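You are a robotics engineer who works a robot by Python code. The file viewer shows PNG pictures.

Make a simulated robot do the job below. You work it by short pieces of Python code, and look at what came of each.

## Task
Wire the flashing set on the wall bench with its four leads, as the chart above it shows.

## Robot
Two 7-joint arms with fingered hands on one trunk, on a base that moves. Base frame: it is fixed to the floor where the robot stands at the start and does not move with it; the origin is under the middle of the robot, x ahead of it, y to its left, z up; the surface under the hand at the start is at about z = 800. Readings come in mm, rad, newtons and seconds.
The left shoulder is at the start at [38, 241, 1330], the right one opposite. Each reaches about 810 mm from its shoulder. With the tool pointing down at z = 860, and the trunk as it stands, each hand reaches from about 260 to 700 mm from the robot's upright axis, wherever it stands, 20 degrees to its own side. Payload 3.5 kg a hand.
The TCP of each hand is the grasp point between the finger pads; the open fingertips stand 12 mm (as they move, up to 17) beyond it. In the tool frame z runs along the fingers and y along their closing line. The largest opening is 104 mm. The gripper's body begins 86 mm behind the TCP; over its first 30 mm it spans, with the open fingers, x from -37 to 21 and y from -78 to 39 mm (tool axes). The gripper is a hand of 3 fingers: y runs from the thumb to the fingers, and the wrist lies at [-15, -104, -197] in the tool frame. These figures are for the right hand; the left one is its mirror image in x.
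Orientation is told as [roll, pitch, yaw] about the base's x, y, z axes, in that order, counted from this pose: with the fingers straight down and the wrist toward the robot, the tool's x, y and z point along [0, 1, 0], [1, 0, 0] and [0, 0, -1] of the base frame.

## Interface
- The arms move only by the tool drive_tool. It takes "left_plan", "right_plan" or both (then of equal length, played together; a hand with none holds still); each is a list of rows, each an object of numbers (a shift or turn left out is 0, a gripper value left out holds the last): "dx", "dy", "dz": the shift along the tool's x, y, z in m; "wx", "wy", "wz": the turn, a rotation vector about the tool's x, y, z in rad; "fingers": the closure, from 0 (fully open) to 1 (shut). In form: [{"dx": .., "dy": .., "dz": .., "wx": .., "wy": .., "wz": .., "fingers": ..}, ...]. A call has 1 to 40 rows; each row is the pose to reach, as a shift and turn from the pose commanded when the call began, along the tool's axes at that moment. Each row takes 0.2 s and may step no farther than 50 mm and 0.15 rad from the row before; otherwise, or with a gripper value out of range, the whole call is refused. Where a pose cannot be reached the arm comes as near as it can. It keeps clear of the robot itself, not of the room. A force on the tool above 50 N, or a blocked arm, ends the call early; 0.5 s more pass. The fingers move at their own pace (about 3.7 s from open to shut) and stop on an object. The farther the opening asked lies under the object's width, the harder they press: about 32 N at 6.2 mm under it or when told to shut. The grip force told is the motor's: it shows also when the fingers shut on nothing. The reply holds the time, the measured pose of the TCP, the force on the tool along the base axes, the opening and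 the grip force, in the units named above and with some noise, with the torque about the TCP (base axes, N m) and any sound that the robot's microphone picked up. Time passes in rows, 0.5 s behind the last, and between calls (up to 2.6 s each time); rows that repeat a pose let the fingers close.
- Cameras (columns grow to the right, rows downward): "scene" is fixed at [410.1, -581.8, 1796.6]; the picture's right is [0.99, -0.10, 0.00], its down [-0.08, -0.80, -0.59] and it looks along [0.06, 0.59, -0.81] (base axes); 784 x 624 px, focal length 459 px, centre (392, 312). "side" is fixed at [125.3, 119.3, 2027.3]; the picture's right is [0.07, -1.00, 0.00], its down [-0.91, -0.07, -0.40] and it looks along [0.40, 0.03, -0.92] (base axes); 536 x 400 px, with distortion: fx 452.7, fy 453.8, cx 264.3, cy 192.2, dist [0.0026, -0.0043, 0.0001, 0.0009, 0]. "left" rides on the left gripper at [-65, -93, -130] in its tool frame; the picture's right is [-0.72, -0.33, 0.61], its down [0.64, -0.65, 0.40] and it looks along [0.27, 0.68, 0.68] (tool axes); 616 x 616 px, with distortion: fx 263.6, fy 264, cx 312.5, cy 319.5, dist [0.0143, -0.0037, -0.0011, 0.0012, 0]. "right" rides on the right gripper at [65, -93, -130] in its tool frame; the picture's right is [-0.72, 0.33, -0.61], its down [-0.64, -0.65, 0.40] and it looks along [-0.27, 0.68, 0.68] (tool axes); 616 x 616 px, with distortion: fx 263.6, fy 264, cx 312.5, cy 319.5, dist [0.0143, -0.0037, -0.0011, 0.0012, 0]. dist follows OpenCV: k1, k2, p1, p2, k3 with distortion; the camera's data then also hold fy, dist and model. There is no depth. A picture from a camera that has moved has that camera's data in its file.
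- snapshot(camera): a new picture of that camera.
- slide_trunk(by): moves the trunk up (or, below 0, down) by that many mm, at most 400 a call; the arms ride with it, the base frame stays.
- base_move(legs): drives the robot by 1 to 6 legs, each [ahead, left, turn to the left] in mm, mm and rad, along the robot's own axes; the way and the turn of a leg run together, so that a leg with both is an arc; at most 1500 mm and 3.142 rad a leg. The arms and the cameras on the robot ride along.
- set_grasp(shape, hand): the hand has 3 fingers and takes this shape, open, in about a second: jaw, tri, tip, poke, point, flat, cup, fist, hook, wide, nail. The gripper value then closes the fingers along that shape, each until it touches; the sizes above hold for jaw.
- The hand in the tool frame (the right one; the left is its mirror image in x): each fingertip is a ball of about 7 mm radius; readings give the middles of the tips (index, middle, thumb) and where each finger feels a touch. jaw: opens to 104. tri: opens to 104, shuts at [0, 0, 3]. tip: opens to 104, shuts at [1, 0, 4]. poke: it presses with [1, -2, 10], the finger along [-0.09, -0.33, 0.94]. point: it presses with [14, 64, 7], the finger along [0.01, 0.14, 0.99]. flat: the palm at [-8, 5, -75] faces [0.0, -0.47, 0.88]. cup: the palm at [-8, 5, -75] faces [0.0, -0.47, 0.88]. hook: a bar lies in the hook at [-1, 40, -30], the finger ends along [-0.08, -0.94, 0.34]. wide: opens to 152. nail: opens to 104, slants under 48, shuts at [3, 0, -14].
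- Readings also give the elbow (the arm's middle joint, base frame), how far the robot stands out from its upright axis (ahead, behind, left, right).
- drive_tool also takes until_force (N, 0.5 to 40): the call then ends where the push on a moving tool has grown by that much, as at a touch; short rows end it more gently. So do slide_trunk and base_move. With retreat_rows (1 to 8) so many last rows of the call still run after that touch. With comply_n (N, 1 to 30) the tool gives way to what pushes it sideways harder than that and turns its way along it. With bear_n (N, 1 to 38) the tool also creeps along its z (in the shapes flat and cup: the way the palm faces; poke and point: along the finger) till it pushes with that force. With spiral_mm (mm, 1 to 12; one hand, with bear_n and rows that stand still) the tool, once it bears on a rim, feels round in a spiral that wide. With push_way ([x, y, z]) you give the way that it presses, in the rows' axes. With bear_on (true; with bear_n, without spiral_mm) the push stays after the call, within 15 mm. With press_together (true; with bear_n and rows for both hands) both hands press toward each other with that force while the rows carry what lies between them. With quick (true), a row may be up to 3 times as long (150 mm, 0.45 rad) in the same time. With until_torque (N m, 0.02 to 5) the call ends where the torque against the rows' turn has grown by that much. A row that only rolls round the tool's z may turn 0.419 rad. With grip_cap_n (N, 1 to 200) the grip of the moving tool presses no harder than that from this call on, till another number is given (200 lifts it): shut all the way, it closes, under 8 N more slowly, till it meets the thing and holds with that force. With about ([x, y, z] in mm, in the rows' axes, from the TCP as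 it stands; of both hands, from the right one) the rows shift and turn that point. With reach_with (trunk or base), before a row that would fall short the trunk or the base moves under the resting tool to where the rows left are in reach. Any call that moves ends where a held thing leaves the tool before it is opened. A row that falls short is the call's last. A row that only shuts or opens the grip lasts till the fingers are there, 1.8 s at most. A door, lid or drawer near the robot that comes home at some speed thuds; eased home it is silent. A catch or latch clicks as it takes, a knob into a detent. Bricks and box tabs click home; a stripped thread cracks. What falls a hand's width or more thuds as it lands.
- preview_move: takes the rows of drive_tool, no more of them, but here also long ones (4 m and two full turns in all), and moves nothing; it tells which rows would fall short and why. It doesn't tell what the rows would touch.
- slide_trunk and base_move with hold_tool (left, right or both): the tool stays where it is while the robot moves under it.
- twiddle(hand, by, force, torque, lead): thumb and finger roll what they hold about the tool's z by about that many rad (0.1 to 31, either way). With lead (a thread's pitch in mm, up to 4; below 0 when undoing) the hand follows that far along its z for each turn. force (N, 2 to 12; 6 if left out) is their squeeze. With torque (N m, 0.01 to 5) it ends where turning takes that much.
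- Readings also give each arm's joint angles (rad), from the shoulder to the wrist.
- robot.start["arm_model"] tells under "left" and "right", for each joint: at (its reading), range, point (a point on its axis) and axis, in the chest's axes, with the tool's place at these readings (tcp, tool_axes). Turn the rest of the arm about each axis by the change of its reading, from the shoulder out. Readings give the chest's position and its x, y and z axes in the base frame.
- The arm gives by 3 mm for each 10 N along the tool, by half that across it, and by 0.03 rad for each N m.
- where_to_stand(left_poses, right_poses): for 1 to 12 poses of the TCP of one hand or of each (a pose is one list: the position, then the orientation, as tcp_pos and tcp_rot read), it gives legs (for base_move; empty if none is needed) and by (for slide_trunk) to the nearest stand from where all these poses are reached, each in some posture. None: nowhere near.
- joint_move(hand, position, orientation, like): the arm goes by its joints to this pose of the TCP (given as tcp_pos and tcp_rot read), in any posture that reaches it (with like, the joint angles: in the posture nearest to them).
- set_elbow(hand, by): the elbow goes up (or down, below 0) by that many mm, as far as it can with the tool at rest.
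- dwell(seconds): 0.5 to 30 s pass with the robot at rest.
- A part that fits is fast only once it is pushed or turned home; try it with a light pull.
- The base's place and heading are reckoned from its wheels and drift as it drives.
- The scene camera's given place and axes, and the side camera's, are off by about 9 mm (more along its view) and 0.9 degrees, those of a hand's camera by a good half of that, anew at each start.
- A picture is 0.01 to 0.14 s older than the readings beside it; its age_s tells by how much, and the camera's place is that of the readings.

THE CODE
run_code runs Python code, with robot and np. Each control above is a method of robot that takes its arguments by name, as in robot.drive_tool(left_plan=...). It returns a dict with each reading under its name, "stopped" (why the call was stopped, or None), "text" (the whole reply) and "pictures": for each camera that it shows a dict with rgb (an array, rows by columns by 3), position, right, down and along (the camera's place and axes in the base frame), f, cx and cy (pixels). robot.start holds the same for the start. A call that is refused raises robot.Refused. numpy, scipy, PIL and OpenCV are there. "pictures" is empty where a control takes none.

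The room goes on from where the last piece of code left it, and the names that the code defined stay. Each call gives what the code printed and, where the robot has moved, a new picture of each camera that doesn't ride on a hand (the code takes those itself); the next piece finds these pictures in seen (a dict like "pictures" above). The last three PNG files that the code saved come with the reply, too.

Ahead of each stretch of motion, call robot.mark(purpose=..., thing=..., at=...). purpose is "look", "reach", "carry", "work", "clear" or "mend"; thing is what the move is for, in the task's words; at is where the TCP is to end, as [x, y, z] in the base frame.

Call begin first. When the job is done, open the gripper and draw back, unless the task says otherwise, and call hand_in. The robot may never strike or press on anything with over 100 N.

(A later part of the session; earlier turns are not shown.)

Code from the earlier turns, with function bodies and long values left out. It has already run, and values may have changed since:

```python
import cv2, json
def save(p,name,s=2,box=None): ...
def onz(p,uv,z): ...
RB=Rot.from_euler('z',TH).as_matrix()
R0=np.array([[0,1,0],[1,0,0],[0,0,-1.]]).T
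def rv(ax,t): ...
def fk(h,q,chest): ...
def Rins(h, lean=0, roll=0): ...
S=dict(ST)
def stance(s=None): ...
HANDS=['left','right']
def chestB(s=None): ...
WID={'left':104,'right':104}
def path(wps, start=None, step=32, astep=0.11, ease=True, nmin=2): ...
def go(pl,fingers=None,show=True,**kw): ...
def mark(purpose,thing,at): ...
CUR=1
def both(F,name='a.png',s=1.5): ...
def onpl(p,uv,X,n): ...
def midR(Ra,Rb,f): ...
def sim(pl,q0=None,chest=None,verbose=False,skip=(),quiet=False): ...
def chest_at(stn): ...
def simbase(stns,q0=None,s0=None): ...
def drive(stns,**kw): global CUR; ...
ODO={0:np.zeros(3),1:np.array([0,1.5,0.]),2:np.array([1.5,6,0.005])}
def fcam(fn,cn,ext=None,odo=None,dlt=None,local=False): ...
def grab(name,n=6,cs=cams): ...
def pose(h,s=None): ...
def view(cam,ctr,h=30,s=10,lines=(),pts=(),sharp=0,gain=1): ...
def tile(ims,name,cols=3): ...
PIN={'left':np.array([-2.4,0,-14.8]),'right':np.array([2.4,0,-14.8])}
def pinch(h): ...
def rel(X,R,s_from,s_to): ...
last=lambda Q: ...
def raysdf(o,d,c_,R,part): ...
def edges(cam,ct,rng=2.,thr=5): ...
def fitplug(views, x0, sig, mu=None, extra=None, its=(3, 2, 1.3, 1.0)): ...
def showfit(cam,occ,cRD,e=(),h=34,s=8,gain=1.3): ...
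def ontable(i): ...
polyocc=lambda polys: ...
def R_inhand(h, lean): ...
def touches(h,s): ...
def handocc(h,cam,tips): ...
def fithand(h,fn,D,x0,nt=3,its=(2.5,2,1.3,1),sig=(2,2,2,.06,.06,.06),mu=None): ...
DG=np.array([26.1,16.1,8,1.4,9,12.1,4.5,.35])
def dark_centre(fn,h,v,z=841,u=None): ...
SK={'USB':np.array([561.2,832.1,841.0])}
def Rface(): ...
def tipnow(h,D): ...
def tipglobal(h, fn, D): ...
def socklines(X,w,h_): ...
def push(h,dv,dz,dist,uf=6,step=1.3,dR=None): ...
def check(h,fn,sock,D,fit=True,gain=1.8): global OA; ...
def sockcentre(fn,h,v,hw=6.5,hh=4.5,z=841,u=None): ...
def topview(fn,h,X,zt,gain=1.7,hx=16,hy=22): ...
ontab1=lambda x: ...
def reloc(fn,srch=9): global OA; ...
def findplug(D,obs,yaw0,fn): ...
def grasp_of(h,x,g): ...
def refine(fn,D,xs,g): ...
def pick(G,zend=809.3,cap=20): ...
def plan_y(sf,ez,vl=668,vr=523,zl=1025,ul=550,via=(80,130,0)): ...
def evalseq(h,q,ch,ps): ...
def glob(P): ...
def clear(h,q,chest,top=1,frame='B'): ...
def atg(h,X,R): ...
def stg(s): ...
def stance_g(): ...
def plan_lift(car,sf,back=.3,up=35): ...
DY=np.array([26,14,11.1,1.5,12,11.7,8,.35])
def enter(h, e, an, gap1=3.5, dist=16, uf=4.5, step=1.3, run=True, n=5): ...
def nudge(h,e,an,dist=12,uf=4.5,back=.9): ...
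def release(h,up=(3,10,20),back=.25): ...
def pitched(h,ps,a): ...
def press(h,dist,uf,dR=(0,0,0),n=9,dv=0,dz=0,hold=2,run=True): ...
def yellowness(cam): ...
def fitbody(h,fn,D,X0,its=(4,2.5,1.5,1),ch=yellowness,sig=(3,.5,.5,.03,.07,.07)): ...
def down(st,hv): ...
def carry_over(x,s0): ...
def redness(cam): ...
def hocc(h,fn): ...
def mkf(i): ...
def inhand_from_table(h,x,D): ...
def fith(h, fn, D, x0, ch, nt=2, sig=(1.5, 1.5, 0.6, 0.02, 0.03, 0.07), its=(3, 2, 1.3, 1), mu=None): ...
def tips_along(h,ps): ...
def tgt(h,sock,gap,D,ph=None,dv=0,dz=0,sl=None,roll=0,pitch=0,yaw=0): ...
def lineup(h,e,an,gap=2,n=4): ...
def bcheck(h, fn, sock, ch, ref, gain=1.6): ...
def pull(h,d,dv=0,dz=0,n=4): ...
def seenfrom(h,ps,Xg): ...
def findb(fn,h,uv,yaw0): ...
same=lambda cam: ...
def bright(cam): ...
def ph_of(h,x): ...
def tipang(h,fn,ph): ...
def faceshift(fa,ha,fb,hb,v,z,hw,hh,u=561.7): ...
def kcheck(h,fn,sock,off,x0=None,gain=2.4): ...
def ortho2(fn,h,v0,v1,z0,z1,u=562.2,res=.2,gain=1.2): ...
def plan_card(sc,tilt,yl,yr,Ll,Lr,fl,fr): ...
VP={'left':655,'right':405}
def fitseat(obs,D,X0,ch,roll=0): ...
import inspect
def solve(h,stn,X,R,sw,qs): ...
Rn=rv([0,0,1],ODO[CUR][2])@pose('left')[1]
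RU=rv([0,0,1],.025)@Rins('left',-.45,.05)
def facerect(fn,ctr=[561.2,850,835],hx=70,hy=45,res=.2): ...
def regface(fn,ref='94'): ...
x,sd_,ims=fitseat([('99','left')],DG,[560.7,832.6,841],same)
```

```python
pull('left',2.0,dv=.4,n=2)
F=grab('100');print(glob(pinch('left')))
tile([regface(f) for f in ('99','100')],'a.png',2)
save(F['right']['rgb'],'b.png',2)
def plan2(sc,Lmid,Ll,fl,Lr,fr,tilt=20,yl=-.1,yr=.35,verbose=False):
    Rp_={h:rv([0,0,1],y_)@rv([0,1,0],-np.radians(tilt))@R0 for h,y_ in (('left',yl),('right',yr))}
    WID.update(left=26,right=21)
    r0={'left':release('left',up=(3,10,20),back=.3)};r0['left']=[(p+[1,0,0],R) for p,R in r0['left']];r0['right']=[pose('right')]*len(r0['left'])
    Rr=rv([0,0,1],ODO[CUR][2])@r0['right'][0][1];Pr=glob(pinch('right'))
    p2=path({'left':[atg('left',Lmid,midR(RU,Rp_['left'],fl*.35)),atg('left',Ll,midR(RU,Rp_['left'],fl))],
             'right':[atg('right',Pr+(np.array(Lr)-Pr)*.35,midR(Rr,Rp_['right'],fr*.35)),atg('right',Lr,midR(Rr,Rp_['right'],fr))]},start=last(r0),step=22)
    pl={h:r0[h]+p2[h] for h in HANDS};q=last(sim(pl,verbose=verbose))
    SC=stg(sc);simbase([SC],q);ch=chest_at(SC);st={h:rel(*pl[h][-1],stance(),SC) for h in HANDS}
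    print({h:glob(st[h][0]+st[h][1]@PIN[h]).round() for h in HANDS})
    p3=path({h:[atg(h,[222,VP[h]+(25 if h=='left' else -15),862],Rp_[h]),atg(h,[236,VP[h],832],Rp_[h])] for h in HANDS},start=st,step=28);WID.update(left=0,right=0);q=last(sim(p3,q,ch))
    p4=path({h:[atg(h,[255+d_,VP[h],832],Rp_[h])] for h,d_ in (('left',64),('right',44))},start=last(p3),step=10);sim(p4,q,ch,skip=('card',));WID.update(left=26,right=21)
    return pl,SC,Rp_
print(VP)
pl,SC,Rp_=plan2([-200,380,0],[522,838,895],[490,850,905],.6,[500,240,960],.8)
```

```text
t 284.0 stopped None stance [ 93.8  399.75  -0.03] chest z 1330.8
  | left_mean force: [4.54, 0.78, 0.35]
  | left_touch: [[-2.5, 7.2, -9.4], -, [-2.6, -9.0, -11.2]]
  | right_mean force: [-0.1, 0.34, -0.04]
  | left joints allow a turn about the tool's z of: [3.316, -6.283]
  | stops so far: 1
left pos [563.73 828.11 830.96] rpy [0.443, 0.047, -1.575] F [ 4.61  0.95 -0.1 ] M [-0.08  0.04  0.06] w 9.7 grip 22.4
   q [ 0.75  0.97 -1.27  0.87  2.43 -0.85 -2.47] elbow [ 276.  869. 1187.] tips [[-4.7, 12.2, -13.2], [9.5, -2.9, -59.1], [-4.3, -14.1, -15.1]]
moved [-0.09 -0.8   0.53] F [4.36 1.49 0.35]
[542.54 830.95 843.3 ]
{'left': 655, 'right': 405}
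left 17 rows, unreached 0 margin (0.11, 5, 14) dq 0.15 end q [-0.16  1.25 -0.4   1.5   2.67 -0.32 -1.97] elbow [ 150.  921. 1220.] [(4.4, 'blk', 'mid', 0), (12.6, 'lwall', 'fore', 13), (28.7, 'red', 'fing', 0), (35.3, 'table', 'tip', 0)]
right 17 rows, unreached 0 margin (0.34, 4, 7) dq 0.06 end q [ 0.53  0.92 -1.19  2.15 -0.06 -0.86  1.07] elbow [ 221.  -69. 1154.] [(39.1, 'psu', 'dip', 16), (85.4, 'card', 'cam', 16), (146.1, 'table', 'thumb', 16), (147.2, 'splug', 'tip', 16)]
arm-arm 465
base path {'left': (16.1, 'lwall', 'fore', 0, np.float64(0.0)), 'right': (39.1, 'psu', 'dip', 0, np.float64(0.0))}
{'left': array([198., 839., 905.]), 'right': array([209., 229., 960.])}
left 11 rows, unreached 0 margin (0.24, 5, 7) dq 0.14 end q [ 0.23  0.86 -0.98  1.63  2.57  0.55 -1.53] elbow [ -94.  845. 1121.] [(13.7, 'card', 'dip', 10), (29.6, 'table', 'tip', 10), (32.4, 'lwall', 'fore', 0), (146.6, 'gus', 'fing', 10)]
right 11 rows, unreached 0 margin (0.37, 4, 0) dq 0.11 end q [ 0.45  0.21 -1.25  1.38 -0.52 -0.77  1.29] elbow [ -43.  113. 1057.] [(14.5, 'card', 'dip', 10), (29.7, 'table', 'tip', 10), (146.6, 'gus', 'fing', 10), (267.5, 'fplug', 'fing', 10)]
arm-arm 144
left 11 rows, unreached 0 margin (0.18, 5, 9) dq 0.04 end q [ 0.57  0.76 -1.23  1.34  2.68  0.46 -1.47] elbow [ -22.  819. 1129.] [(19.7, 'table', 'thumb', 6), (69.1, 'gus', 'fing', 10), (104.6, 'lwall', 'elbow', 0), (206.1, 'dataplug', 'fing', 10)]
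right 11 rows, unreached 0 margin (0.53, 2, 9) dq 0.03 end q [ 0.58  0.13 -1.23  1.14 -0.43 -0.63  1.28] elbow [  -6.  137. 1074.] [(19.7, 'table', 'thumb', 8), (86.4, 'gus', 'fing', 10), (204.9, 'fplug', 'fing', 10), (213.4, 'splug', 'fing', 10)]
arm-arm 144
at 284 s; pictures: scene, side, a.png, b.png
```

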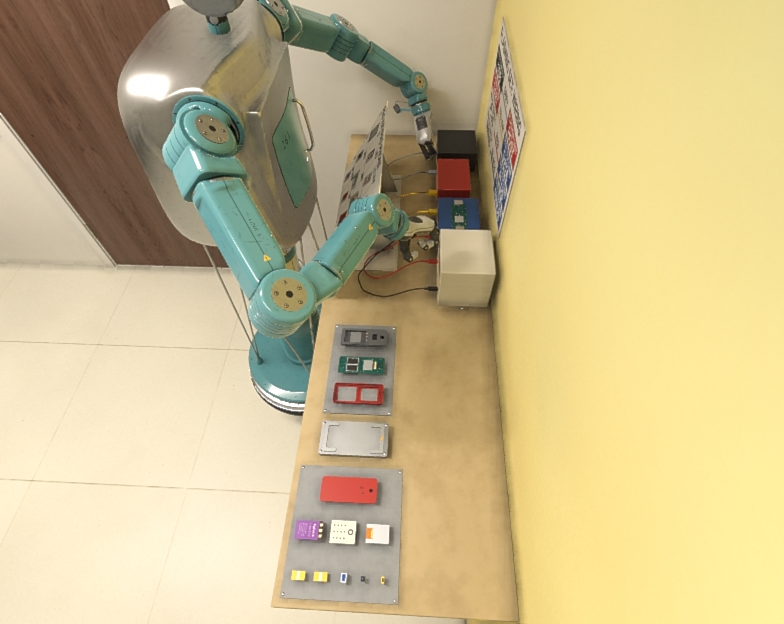

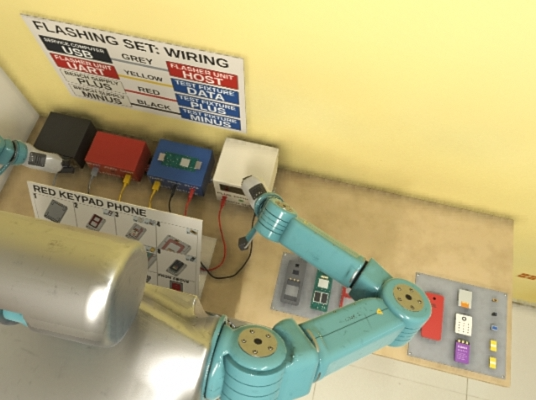

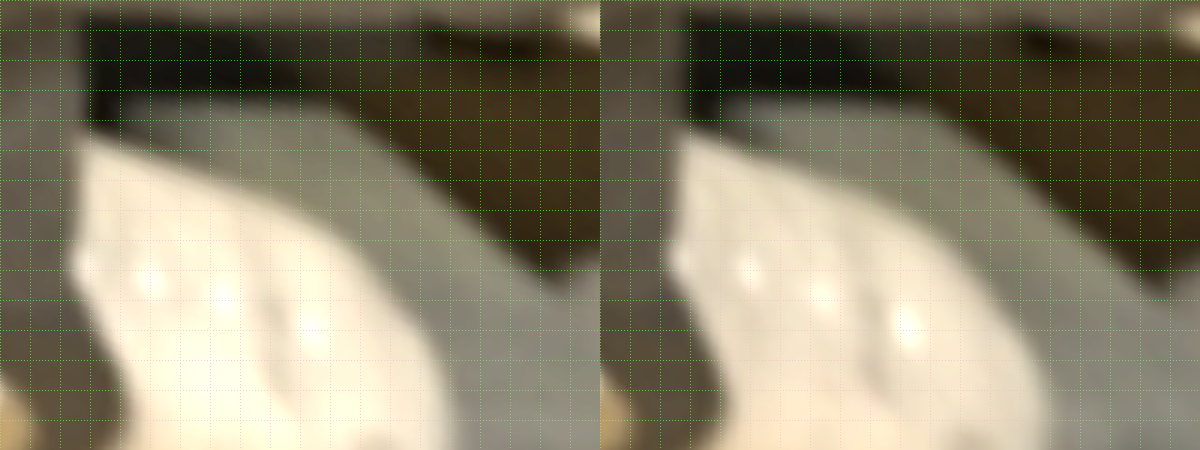

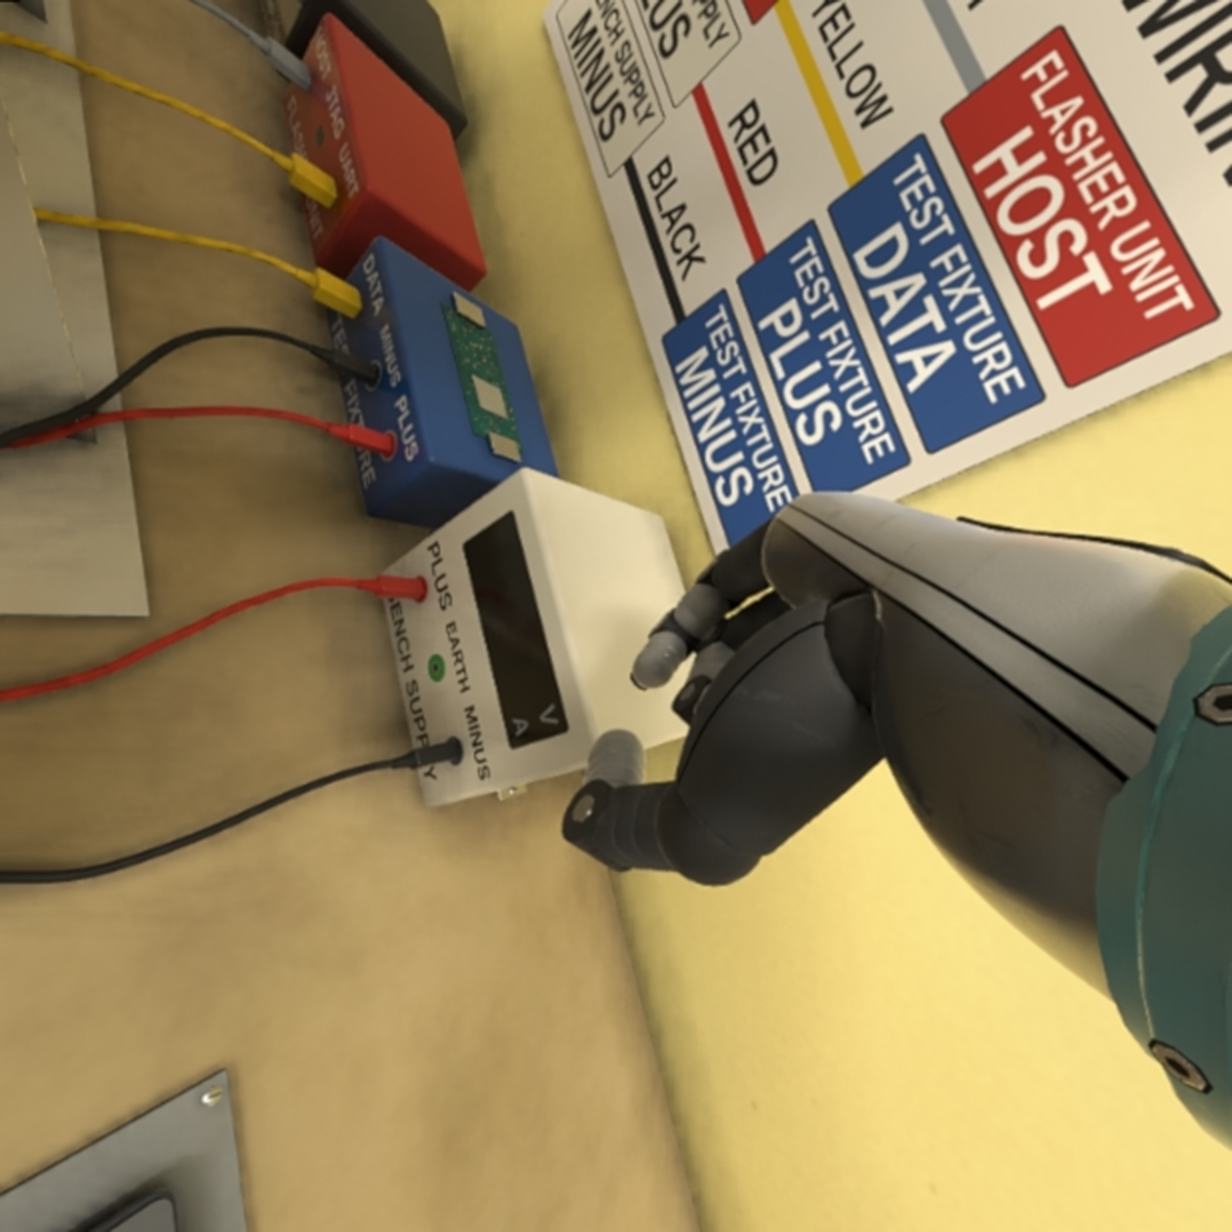

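```python
def plan3(sc,Ll,RL,Lr,fr,tilt=20,yl=-.1,yr=.35,mid=None,verbose=False):
    Rp_={h:rv([0,0,1],y_)@rv([0,1,0],-np.radians(tilt))@R0 for h,y_ in (('left',yl),('right',yr))}
    WID.update(left=26,right=21)
    r0={'left':release('left',up=(3,10,20),back=.3)};r0['left']=[(p+[1.5,.7,0],R) for p,R in r0['left']];r0['right']=[pose('right')]*len(r0['left'])
    Rr=rv([0,0,1],ODO[CUR][2])@r0['right'][0][1]
    p2=path({'left':[atg('left',Ll,RL)],'right':[atg('right',Lr,midR(Rr,Rp_['right'],fr))]},start=last(r0),step=22)
    pl={h:r0[h]+p2[h] for h in HANDS};q=last(sim(pl,verbose=verbose))
    SC=stg(sc);simbase([SC],q);ch=chest_at(SC);st={h:rel(*pl[h][-1],stance(),SC) for h in HANDS}
    print({h:glob(st[h][0]+st[h][1]@PIN[h]).round() for h in HANDS})
    p3=path({h:[atg(h,[222,VP[h]+(25 if h=='left' else -15),862],Rp_[h]),atg(h,[236,VP[h],832],Rp_[h])] for h in HANDS},start=st,step=28);WID.update(left=0,right=0);q=last(sim(p3,q,ch,verbose=verbose))
    p4=path({h:[atg(h,[255+d_,VP[h],832],Rp_[h])] for h,d_ in (('left',64),('right',44))},start=last(p3),step=10);sim(p4,q,ch,skip=('card',));WID.update(left=26,right=21)
    return pl,SC,Rp_
for Ll,RL in (([532,835,900],RU),([550,850,940],rv([0,0,1],.7)@Rins('left',-.05)),([560,845,980],rv([0,0,1],.6)@Rins('left',.1))):
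    print('-----',Ll);plan3([-200,380,0],Ll,RL,[500,250,960],.8)
```

```text
----- [532, 835, 900]
left 12 rows, unreached 0 margin (0.45, 5, 0) dq 0.07 end q [ 0.76  1.17 -1.24  1.18  2.35 -0.8  -2.3 ] elbow [ 246.  903. 1227.] [(3.9, 'blk', 'mid', 0), (19.9, 'lwall', 'wrist', 11), (28.9, 'red', 'fing', 0), (35.3, 'table', 'tip', 0)]
right 12 rows, unreached 0 margin (0.34, 4, 7) dq 0.13 end q [ 0.54  0.89 -1.2   2.15 -0.06 -0.89  1.06] elbow [ 226.  -62. 1149.] [(39.1, 'psu', 'dip', 11), (76.7, 'card', 'cam', 11), (141.3, 'splug', 'tip', 11), (146.1, 'table', 'thumb', 11)]
arm-arm 464
base path {'left': (8.9, 'card', 'fing', 0, np.float64(0.67)), 'right': (39.1, 'psu', 'dip', 0, np.float64(0.0))}
{'left': array([240., 824., 900.]), 'right': array([209., 239., 960.])}
left 17 rows, unreached 0 margin (0.26, 5, 13) dq 0.12 end q [ 0.26  0.87 -1.03  1.63  2.55  0.57 -1.5 ] elbow [ -89.  847. 1124.] [(13.7, 'card', 'dip', 16), (29.6, 'table', 'tip', 16), (32.5, 'lwall', 'wrist', 0), (146.6, 'gus', 'fing', 16)]
right 17 rows, unreached 0 margin (0.37, 4, 0) dq 0.1 end q [ 0.46  0.22 -1.26  1.38 -0.52 -0.77  1.3 ] elbow [ -42.  112. 1057.] [(14.5, 'card', 'dip', 16), (29.7, 'table', 'tip', 16), (146.6, 'gus', 'fing', 16), (267.5, 'fplug', 'fing', 16)]
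arm-arm 144
left 11 rows, unreached 0 margin (0.19, 5, 9) dq 0.04 end q [ 0.59  0.76 -1.25  1.34  2.67  0.47 -1.45] elbow [ -20.  819. 1131.] [(19.7, 'table', 'thumb', 6), (69.1, 'gus', 'fing', 10), (102.7, 'lwall', 'elbow', 0), (206.1, 'dataplug', 'fing', 10)]
right 11 rows, unreached 0 margin (0.53, 2, 10) dq 0.03 end q [ 0.59  0.13 -1.24  1.14 -0.43 -0.63  1.29] elbow [  -5.  137. 1074.] [(19.7, 'table', 'thumb', 8), (86.4, 'gus', 'fing', 10), (204.9, 'fplug', 'fing', 10), (213.4, 'splug', 'fing', 10)]
arm-arm 144
----- [550, 850, 940]
left 16 rows, unreached 0 margin (0.45, 5, 0) dq 0.13 end q [ 1.    1.2  -1.42  1.19  2.24 -0.74 -1.35] elbow [ 258.  907. 1254.] [(3.9, 'blk', 'mid', 0), (13.7, 'lwall', 'wrist', 15), (28.9, 'red', 'fing', 0), (35.3, 'table', 'tip', 0)]
right 16 rows, unreached 0 margin (0.34, 4, 7) dq 0.07 end q [ 0.54  0.89 -1.2   2.15 -0.06 -0.89  1.06] elbow [ 226.  -62. 1149.] [(39.2, 'psu', 'dip', 15), (76.8, 'card', 'cam', 15), (141.3, 'splug', 'tip', 15), (146.1, 'table', 'thumb', 15)]
arm-arm 464
base path {'left': (13.7, 'lwall', 'wrist', 0, np.float64(0.0)), 'right': (39.2, 'psu', 'dip', 0, np.float64(0.0))}
{'left': array([258., 839., 940.]), 'right': array([209., 239., 960.])}
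left 12 rows, unreached 0 margin (0.27, 3, 5) dq 0.57 end q [ 0.99  0.88 -2.08  1.63  2.51  0.86 -0.87] elbow [  15.  846. 1193.] [(13.7, 'card', 'dip', 11), (29.6, 'table', 'tip', 11), (30.8, 'lwall', 'elbow', 3), (143.3, 'gus', 'fing', 5)]
right 12 rows, unreached 0 margin (0.37, 4, 0) dq 0.1 end q [ 0.45  0.21 -1.26  1.38 -0.52 -0.77  1.3 ] elbow [ -43.  113. 1057.] [(14.5, 'card', 'dip', 11), (29.7, 'table', 'tip', 11), (146.6, 'gus', 'fing', 11), (267.5, 'fplug', 'fing', 11)]
arm-arm 144
left 11 rows, unreached 0 margin (0.27, 5, 9) dq 0.04 end q [ 1.04  0.74 -2.01  1.34  2.59  0.65 -0.86] elbow [  44.  814. 1187.] [(19.7, 'table', 'thumb', 6), (69.1, 'gus', 'fing', 10), (101.8, 'lwall', 'elbow', 0), (206.0, 'dataplug', 'fing', 10)]
right 11 rows, unreached 0 margin (0.53, 2, 9) dq 0.03 end q [ 0.58  0.13 -1.24  1.14 -0.43 -0.63  1.28] elbow [  -6.  137. 1074.] [(19.7, 'table', 'thumb', 8), (86.4, 'gus', 'fing', 10), (204.9, 'fplug', 'fing', 10), (213.4, 'splug', 'fing', 10)]
arm-arm 144
----- [560, 845, 980]
left 16 rows, unreached 0 margin (0.45, 5, 0) dq 0.14 end q [ 1.12  1.1  -1.4   0.98  2.25 -1.09 -1.37] elbow [ 290.  891. 1257.] [(-2.3, 'lwall', 'wrist', 15), (3.9, 'blk', 'mid', 0), (28.9, 'red', 'fing', 0), (35.3, 'table', 'tip', 0)]
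right 16 rows, unreached 0 margin (0.34, 4, 7) dq 0.07 end q [ 0.54  0.89 -1.2   2.15 -0.06 -0.89  1.06] elbow [ 226.  -62. 1149.] [(39.2, 'psu', 'dip', 15), (76.8, 'card', 'cam', 15), (141.3, 'splug', 'tip', 15), (146.1, 'table', 'thumb', 15)]
arm-arm 464
base path {'left': (-2.3, 'lwall', 'wrist', 0, np.float64(0.0)), 'right': (39.2, 'psu', 'dip', 0, np.float64(0.0))}
{'left': array([268., 834., 980.]), 'right': array([209., 239., 960.])}
left 13 rows, unreached 0 margin (0.16, 3, 6) dq 0.45 end q [ 1.01  0.87 -2.11  1.63  2.52  0.87 -0.85] elbow [  18.  844. 1195.] [(13.7, 'card', 'dip', 12), (15.2, 'lwall', 'wrist', 0), (29.6, 'table', 'tip', 12), (139.0, 'gus', 'fing', 4)]
right 13 rows, unreached 0 margin (0.37, 4, 0) dq 0.1 end q [ 0.45  0.21 -1.26  1.38 -0.52 -0.77  1.3 ] elbow [ -42.  112. 1057.] [(14.5, 'card', 'dip', 12), (29.7, 'table', 'tip', 12), (146.6, 'gus', 'fing', 12), (267.5, 'fplug', 'fing', 12)]
arm-arm 144
left 11 rows, unreached 0 margin (0.27, 5, 9) dq 0.04 end q [ 1.04  0.74 -2.02  1.34  2.59  0.65 -0.85] elbow [  45.  813. 1188.] [(19.7, 'table', 'thumb', 6), (69.1, 'gus', 'fing', 10), (102.7, 'lwall', 'elbow', 0), (206.0, 'dataplug', 'fing', 10)]
right 11 rows, unreached 0 margin (0.53, 2, 10) dq 0.03 end q [ 0.58  0.13 -1.24  1.14 -0.43 -0.63  1.29] elbow [  -6.  137. 1074.] [(19.7, 'table', 'thumb', 8), (86.4, 'gus', 'fing', 10), (204.9, 'fplug', 'fing', 10), (213.4, 'splug', 'fing', 10)]
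arm-arm 144
at 284 s; pictures: none, as the robot has not moved
```

```python
def plan4(sc,Lw,Lr,fr,tilt=20,yl=-.1,yr=.35,verbose=False):
    Rp_={h:rv([0,0,1],y_)@rv([0,1,0],-np.radians(tilt))@R0 for h,y_ in (('left',yl),('right',yr))}
    WID.update(left=26,right=21)
    r0={'left':release('left',up=(3,10,20),back=.3)};r0['left']=[(p+[1.3,.7,0],R) for p,R in r0['left']];r0['right']=[pose('right')]*len(r0['left'])
    Rr=rv([0,0,1],ODO[CUR][2])@r0['right'][0][1]
    p2=path({'left':[atg('left',X,R) for X,R in Lw]},start=last(r0),step=26)
    n=len(p2['left']);a=r0['right'][0];b_=atg('right',Lr,midR(Rr,Rp_['right'],fr))
    p2['right']=[(a[0]+(b_[0]-a[0])*f,midR(a[1],b_[1],f)) for f in (1-np.cos(np.pi*np.arange(1,n+1)/n))/2]
    pl={h:r0[h]+p2[h] for h in HANDS};q=last(sim(pl,verbose=verbose))
    SC=stg(sc);simbase([SC],q);ch=chest_at(SC);st={h:rel(*pl[h][-1],stance(),SC) for h in HANDS}
    print({h:glob(st[h][0]+st[h][1]@PIN[h]).round() for h in HANDS})
    p3=path({h:[atg(h,[230,VP[h]-8,890],Rp_[h]),atg(h,[236,VP[h],832],Rp_[h])] for h in HANDS},start=st,step=28);WID.update(left=0,right=0);q=last(sim(p3,q,ch))
    p4=path({h:[atg(h,[255+d_,VP[h],832],Rp_[h])] for h,d_ in (('left',64),('right',44))},start=last(p3),step=10);sim(p4,q,ch,skip=('card',));WID.update(left=26,right=21)
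    return pl,SC,Rp_
Lw=[([538,795,895],Rins('left',-.38,.05)),([558,700,945],Rins('left',-.16)),([564,612,1020],midR(Rn,Rins('left',-.04),.8)),([545,555,1112],Rn)]
pl,SC,Rp_=plan4([-200,375,0],Lw,[505,245,965],.8)
Q=sim({'left':pl['left']},verbose=True)
```

```text
left 26 rows, unreached 0 margin (0.38, 4, 25) dq 0.26 end q [ 1.55  0.95 -1.6   2.13  1.01 -1.06  0.66] elbow [ 344.  861. 1314.] [(4.1, 'blk', 'mid', 0), (22.4, 'lwall', 'wrist', 0), (24.6, 'red', 'dip', 7), (35.3, 'table', 'tip', 0)]
right 26 rows, unreached 0 margin (0.34, 4, 10) dq 0.04 end q [ 0.55  0.9  -1.19  2.15 -0.03 -0.88  1.05] elbow [ 227.  -65. 1153.] [(39.3, 'psu', 'dip', 25), (80.1, 'card', 'cam', 25), (147.6, 'splug', 'tip', 25), (151.1, 'table', 'thumb', 25)]
arm-arm 267
base path {'left': (39.8, 'card', 'tip', 0, np.float64(0.54)), 'right': (39.3, 'psu', 'dip', 0, np.float64(0.0))}
{'left': array([ 253.,  539., 1112.]), 'right': array([214., 229., 965.])}
left 13 rows, unreached 0 margin (0.3, 4, 3) dq 0.18 end q [ 0.61  0.94 -1.54  1.63 -0.65 -0.7   1.99] elbow [ -41.  854. 1161.] [(13.7, 'card', 'dip', 12), (29.6, 'table', 'tip', 12), (55.5, 'lwall', 'elbow', 5), (125.6, 'gus', 'fing', 6)]
right 13 rows, unreached 0 margin (0.37, 4, 0) dq 0.11 end q [ 0.47  0.2  -1.28  1.37 -0.52 -0.78  1.31] elbow [ -39.  111. 1058.] [(14.5, 'card', 'dip', 12), (29.7, 'table', 'tip', 12), (136.4, 'gus', 'fing', 8), (267.5, 'fplug', 'fing', 12)]
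arm-arm 144
left 11 rows, unreached 0 margin (0.89, 4, 0) dq 0.04 end q [ 0.75  0.79 -1.53  1.34 -0.54 -0.52  1.94] elbow [   2.  820. 1153.] [(19.7, 'table', 'thumb', 6), (69.1, 'gus', 'fing', 10), (95.5, 'lwall', 'elbow', 0), (206.0, 'dataplug', 'fing', 10)]
right 11 rows, unreached 0 margin (0.52, 2, 9) dq 0.03 end q [ 0.59  0.12 -1.25  1.13 -0.43 -0.64  1.3 ] elbow [  -4.  136. 1075.] [(19.7, 'table', 'thumb', 8), (86.4, 'gus', 'fing', 10), (204.9, 'fplug', 'fing', 10), (213.4, 'splug', 'fing', 10)]
arm-arm 144
left 0 True [ 0.75  0.96 -1.25  0.85  2.42 -0.86 -2.47] (4.1, 'blk', 'mid')
left 1 True [ 0.74  0.96 -1.24  0.85  2.41 -0.86 -2.47] (4.1, 'blk', 'mid')
left 2 True [ 0.74  0.96 -1.23  0.85  2.4  -0.86 -2.47] (4.1, 'blk', 'mid')
left 3 True [ 0.73  0.98 -1.23  0.88  2.39 -0.86 -2.45] (5.5, 'blk', 'mid')
left 4 True [ 0.73  1.01 -1.23  0.93  2.38 -0.84 -2.43] (7.6, 'blk', 'mid')
left 5 True [ 0.73  1.05 -1.23  1.    2.38 -0.83 -2.39] (10.7, 'blk', 'mid')
left 6 True [ 0.75  1.07 -1.25  1.05  2.35 -0.81 -2.34] (12.7, 'blk', 'mid')
left 7 True [ 0.79  1.1  -1.29  1.14  2.3  -0.8  -2.24] (17.1, 'blk', 'tip')
left 8 True [ 0.85  1.11 -1.33  1.23  2.23 -0.79 -2.11] (23.7, 'blk', 'ttip')
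left 9 True [ 0.92  1.1  -1.37  1.28  2.17 -0.81 -1.97] (29.4, 'red', 'tip')
left 10 True [ 0.98  1.07 -1.4   1.3   2.13 -0.84 -1.85] (36.8, 'red', 'tip')
left 11 True [ 1.03  1.03 -1.42  1.31  2.09 -0.88 -1.74] (45.8, 'red', 'tip')
left 12 True [ 1.08  1.   -1.44  1.32  2.07 -0.92 -1.64] (56.2, 'card', 'cam')
left 13 True [ 1.12  0.99 -1.46  1.38  2.03 -0.91 -1.51] (45.7, 'card', 'cam')
left 14 True [ 1.17  0.98 -1.49  1.45  1.98 -0.89 -1.35] (46.8, 'card', 'cam')
left 15 True [ 1.22  0.97 -1.51  1.51  1.93 -0.88 -1.2 ] (58.0, 'card', 'cam')
left 16 True [ 1.27  0.96 -1.53  1.56  1.89 -0.88 -1.06] (71.7, 'card', 'cam')
left 17 True [ 1.31  0.95 -1.54  1.61  1.85 -0.87 -0.92] (77.0, 'lwall', 'elbow')
left 18 True [ 1.36  0.97 -1.57  1.7   1.73 -0.81 -0.69] (73.6, 'lwall', 'elbow')
left 19 True [ 1.41  0.98 -1.61  1.79  1.6  -0.78 -0.44] (71.7, 'lwall', 'elbow')
left 20 True [ 1.46  0.98 -1.63  1.87  1.45 -0.78 -0.18] (71.1, 'lwall', 'elbow')
left 21 True [ 1.49  0.98 -1.64  1.95  1.3  -0.81  0.07] (71.7, 'lwall', 'elbow')
left 22 True [ 1.51  0.97 -1.63  2.01  1.18 -0.88  0.3 ] (73.2, 'lwall', 'elbow')
left 23 True [ 1.53  0.96 -1.62  2.08  1.08 -0.96  0.49] (75.3, 'lwall', 'elbow')
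left 24 True [ 1.54  0.95 -1.61  2.11  1.03 -1.03  0.61] (77.1, 'lwall', 'elbow')
left 25 True [ 1.55  0.95 -1.6   2.13  1.01 -1.06  0.66] (77.9, 'lwall', 'elbow')
left 26 rows, unreached 0 margin (0.38, 4, 25) dq 0.26 end q [ 1.55  0.95 -1.6   2.13  1.01 -1.06  0.66] elbow [ 344.  861. 1314.] [(4.1, 'blk', 'mid', 0), (22.4, 'lwall', 'wrist', 0), (24.6, 'red', 'dip', 7), (35.3, 'table', 'tip', 0)]
arm-arm 251
at 284 s; pictures: none, as the robot has not moved
```

```python
mark('clear','grey lead plug in the computer USB socket',pl['left'][-1][0])
go(pl,fingers={'left':.75,'right':None})
F=grab('101');reloc('101',6);print({h:glob(pinch(h)) for h in HANDS})
simbase([SC])
save(F['left']['rgb'],'a.png',2)
for k,D,ch in (('HOST',DG,same),('UART',DY,yellowness),('DATA',DY,yellowness)):
    x,sd_,ims=fitseat([('101','left')],D,SK[k]-[.5,0,0],ch);print(k,np.round(x-np.r_[SK[k],0,0,0],2).tolist())
```

```text
t 289.7 stopped None stance [ 93.8  399.75  -0.02] chest z 1330.5
  | left joints allow a turn about the tool's z of: [3.491, -2.269]
  | right joints allow a turn about the tool's z of: [1.92, -0.873]
  | stops so far: 1
left pos [ 551.1   554.91 1097.32] rpy [0.125, 0.014, -0.655] F [ 0.47 -0.43  0.3 ] M [-0.03 -0.02  0.02] w 26.7 grip 0.2
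   q [ 1.58  0.95 -1.64  2.14  1.01 -1.05  0.68] elbow [ 344.  860. 1319.] tips [[-3.0, 21.2, -14.3], [9.1, -4.2, -47.6], [-1.8, -20.9, -15.8]]
right pos [508.75 241.4  951.44] rpy [-0.05, -0.3, 0.401] F [-0.42  0.74  0.8 ] M [-0.05 -0.02 -0.01] w 21.7 grip 0.1
   q [ 0.55  0.9  -1.18  2.15 -0.03 -0.89  1.04] elbow [ 226.  -64. 1154.] tips [[1.9, 18.1, -13.6], [-9.4, -4.0, -47.5], [1.8, -18.8, -15.3]]
odo [ 2.63  2.24 24.46] {'left': 33, 'right': 28}
{'left': array([ 542.71,  554.76, 1111.7 ]), 'right': array([505.12, 244.9 , 965.45])}
base path {'left': (39.6, 'card', 'tip', 0, np.float64(0.5)), 'right': (39.2, 'psu', 'dip', 0, np.float64(0.0))}
HOST [-1.04, -0.7, -0.04, 0.0, -0.01, 0.02]
UART [-1.19, -0.68, -0.02, -0.07, -0.01, -0.0]
DATA [-0.52, 0.66, 0.0, 0.15, 0.0, -0.05]
at 290 s; pictures: scene, side, a.png
```

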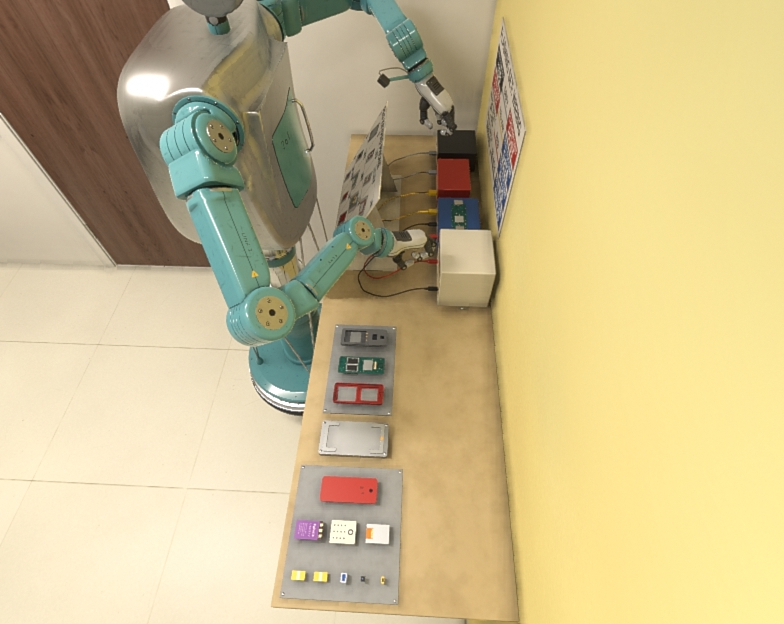

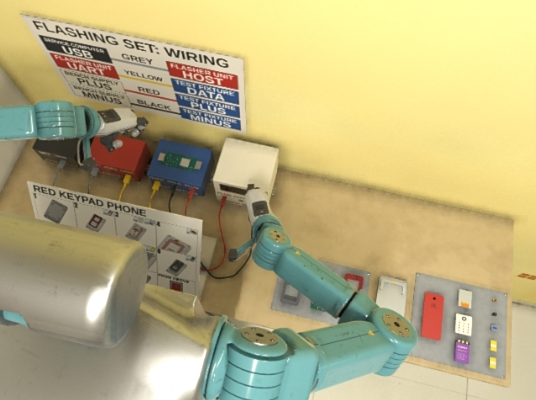

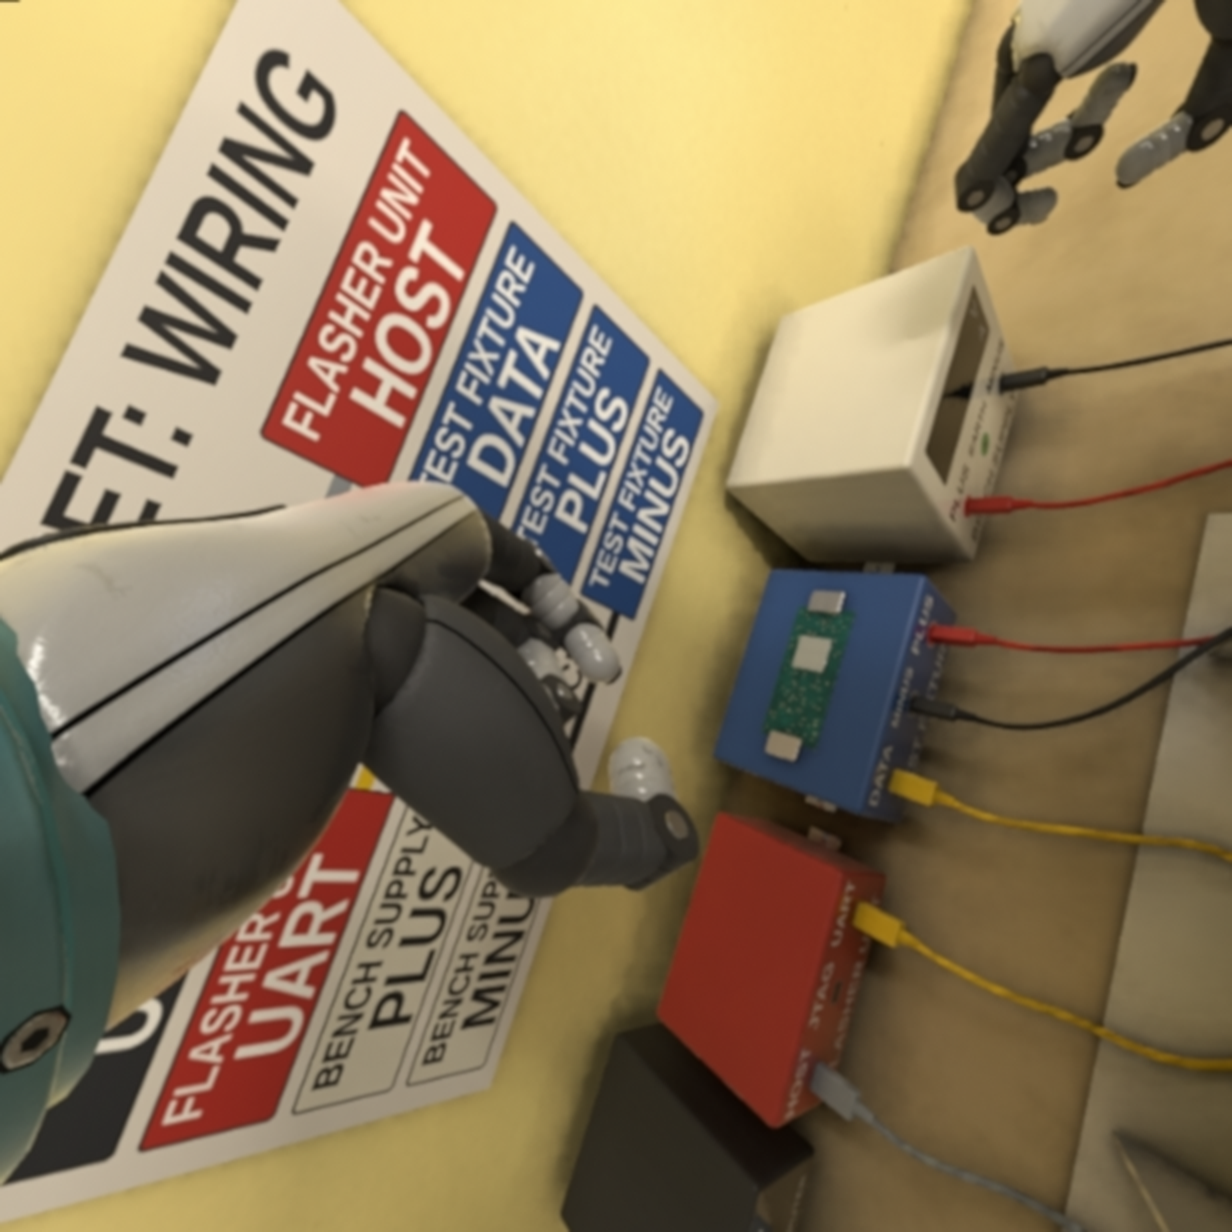

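```python
mark('reach','card stand, to slide it back to its place',atg('left',[236,655,832],Rp_['left'])[0])
drive([SC])
F=grab('102');reloc('102',16);reloc('102',4);print(stance_g(),{h:glob(pinch(h)) for h in HANDS})
both(F,'a.png',1.5)
```

```text
t 292.0 stopped None stance [-199.49  389.99   -0.03] chest z 1329.9
  | stops so far: 1
left pos [ 256.8   544.34 1097.42] rpy [0.125, 0.013, -0.657] F [ 0.64 -0.2   0.1 ] M [-0.02 -0.01  0.02] w 26.7 grip 0.1
   q [ 1.58  0.95 -1.64  2.14  1.01 -1.05  0.68] elbow [  50.  850. 1317.] tips [[-3.0, 21.2, -14.3], [9.1, -4.2, -47.6], [-1.8, -20.9, -15.8]]
right pos [213.66 230.44 950.6 ] rpy [-0.051, -0.3, 0.4] F [-0.35 -0.36  0.4 ] M [ 0.02  0.   -0.03] w 21.7 grip 0.0
   q [ 0.55  0.9  -1.18  2.15 -0.03 -0.89  1.04] elbow [ -69.  -76. 1152.] tips [[1.9, 18.1, -13.6], [-9.4, -4.0, -47.5], [1.8, -18.8, -15.3]]
odo [ 8.53  3.55 24.41] {'left': 18, 'right': 31}
odo [ 8.53  3.54 24.41] {'left': 18, 'right': 31}
[-195.4   376.4    -0.01] {'left': array([ 254.65,  538.32, 1111.8 ]), 'right': array([216.28, 228.07, 964.6 ])}
at 292 s; pictures: scene, side, a.png
```

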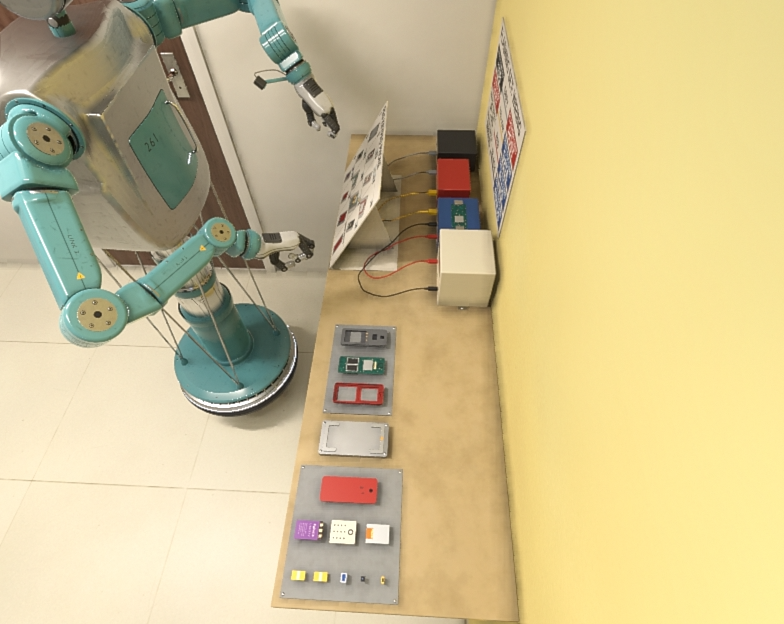

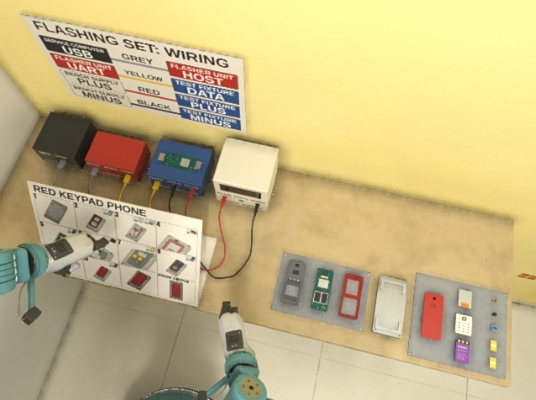

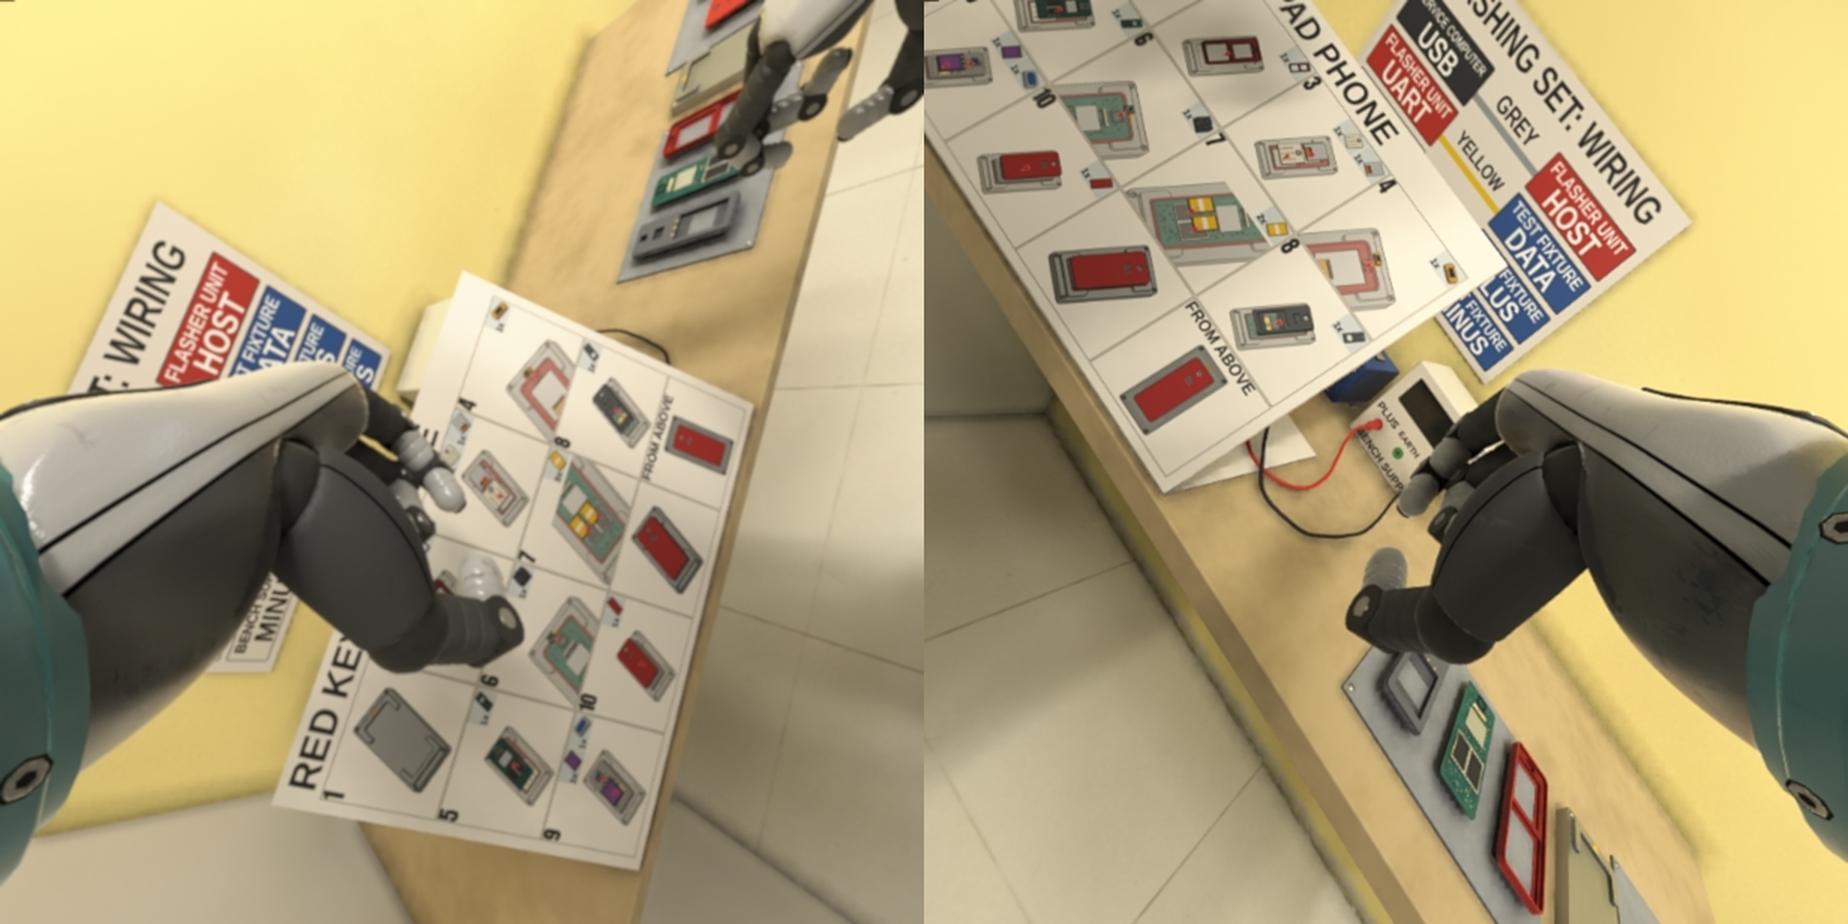

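```python
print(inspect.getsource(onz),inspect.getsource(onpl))
cl_=fcam('102','left');cr_=fcam('102','right');cs_=fcam('102','scene')
print('BR',onz(cl_,(754/1.5,403/1.5),802),onz(cr_,((1165-924)/1.5,491/1.5),802),'BL',onz(cl_,(638/1.5,871/1.5),802))
for px in ((170,70),(180,92),(200,70),(277,268)): print(px,onpl(cs_,px,[0,995,0],[0,1,0]))
tile([view(cs_,(180,70),60,7)],'a.png',1)
p3=path({h:[atg(h,[230,VP[h]-8,890],Rp_[h]),atg(h,[238,VP[h],830],Rp_[h])] for h in HANDS},step=28);WID.update(left=0,right=0);Q=sim(p3)
print([glob(fk('left',q,chestB())[2][3]).round().tolist() for q in Q['left']])
```

```text
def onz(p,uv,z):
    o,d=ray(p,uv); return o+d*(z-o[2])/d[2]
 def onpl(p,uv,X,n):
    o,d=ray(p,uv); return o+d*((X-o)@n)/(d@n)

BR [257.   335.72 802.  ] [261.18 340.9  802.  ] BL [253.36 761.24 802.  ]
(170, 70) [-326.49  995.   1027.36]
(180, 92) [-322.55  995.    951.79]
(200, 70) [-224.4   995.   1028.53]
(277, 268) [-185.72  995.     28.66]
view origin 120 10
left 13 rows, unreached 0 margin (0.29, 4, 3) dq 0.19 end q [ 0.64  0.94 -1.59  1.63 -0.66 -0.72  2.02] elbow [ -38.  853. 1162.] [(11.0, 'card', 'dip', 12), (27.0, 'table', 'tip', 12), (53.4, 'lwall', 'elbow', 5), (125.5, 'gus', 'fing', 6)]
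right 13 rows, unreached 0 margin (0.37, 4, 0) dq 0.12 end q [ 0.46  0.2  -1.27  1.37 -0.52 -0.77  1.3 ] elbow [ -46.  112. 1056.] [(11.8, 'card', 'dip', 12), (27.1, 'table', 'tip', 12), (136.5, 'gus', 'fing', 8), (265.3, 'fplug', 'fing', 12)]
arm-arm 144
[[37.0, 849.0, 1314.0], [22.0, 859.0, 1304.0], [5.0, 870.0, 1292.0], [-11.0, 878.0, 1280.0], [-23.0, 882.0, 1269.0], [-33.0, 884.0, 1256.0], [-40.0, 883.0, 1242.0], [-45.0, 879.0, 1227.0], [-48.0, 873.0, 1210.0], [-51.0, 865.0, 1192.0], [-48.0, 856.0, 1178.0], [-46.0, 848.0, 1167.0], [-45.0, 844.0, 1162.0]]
at 292 s; pictures: a.png
```

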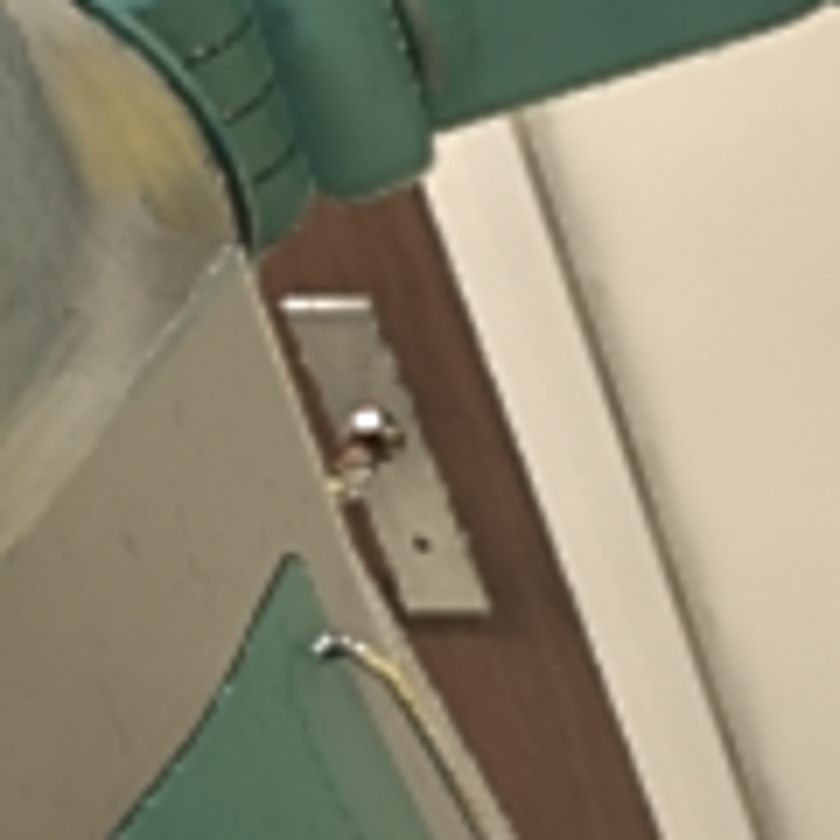

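```python
mark('reach','card stand, to slide it back to its place',p3['left'][-1][0])
go(p3,fingers=1)
F=grab('103');print({h:glob(pinch(h)) for h in HANDS})
both(F,'a.png',1.5)
for h in HANDS: print(clear(h,S[h+'_joint angles'],chestB(),3))
```

```text
t 295.9 stopped None stance [-199.99  389.91   -0.03] chest z 1330.4
  | left joints allow a turn about the tool's z of: [0.524, -4.887]
  | right joints allow a turn about the tool's z of: [0.698, -2.618]
  | stops so far: 1
left pos [246.44 660.17 815.79] rpy [-0.0, -0.345, -0.122] F [-0.08 -0.11  0.  ] M [0. 0. 0.] w 0.0 grip 2.8
   q [ 0.63  0.94 -1.58  1.62 -0.65 -0.71  2.01] elbow [ -39.  850. 1164.] tips [[-3.6, 5.0, -14.7], [8.9, -3.0, -52.0], [-2.7, -8.2, -15.9]]
right pos [240.46 407.2  816.33] rpy [-0.002, -0.345, 0.322] F [-0.42 -1.18  0.9 ] M [0.01 0.02 0.  ] w 0.2 grip 2.7
   q [ 0.45  0.19 -1.25  1.36 -0.52 -0.77  1.29] elbow [ -46.  113. 1058.] tips [[3.4, 4.0, -14.2], [-9.1, -4.1, -52.7], [2.6, -7.4, -15.2]]
{'left': array([238.59, 655.49, 829.72]), 'right': array([238.48, 404.93, 830.25])}
[(10.5, 'card', 'dip'), (26.7, 'table', 'tip'), (93.6, 'lwall', 'elbow')]
[(11.4, 'card', 'dip'), (26.8, 'table', 'tip'), (144.8, 'gus', 'fing')]
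at 296 s; pictures: scene, side, a.png
```

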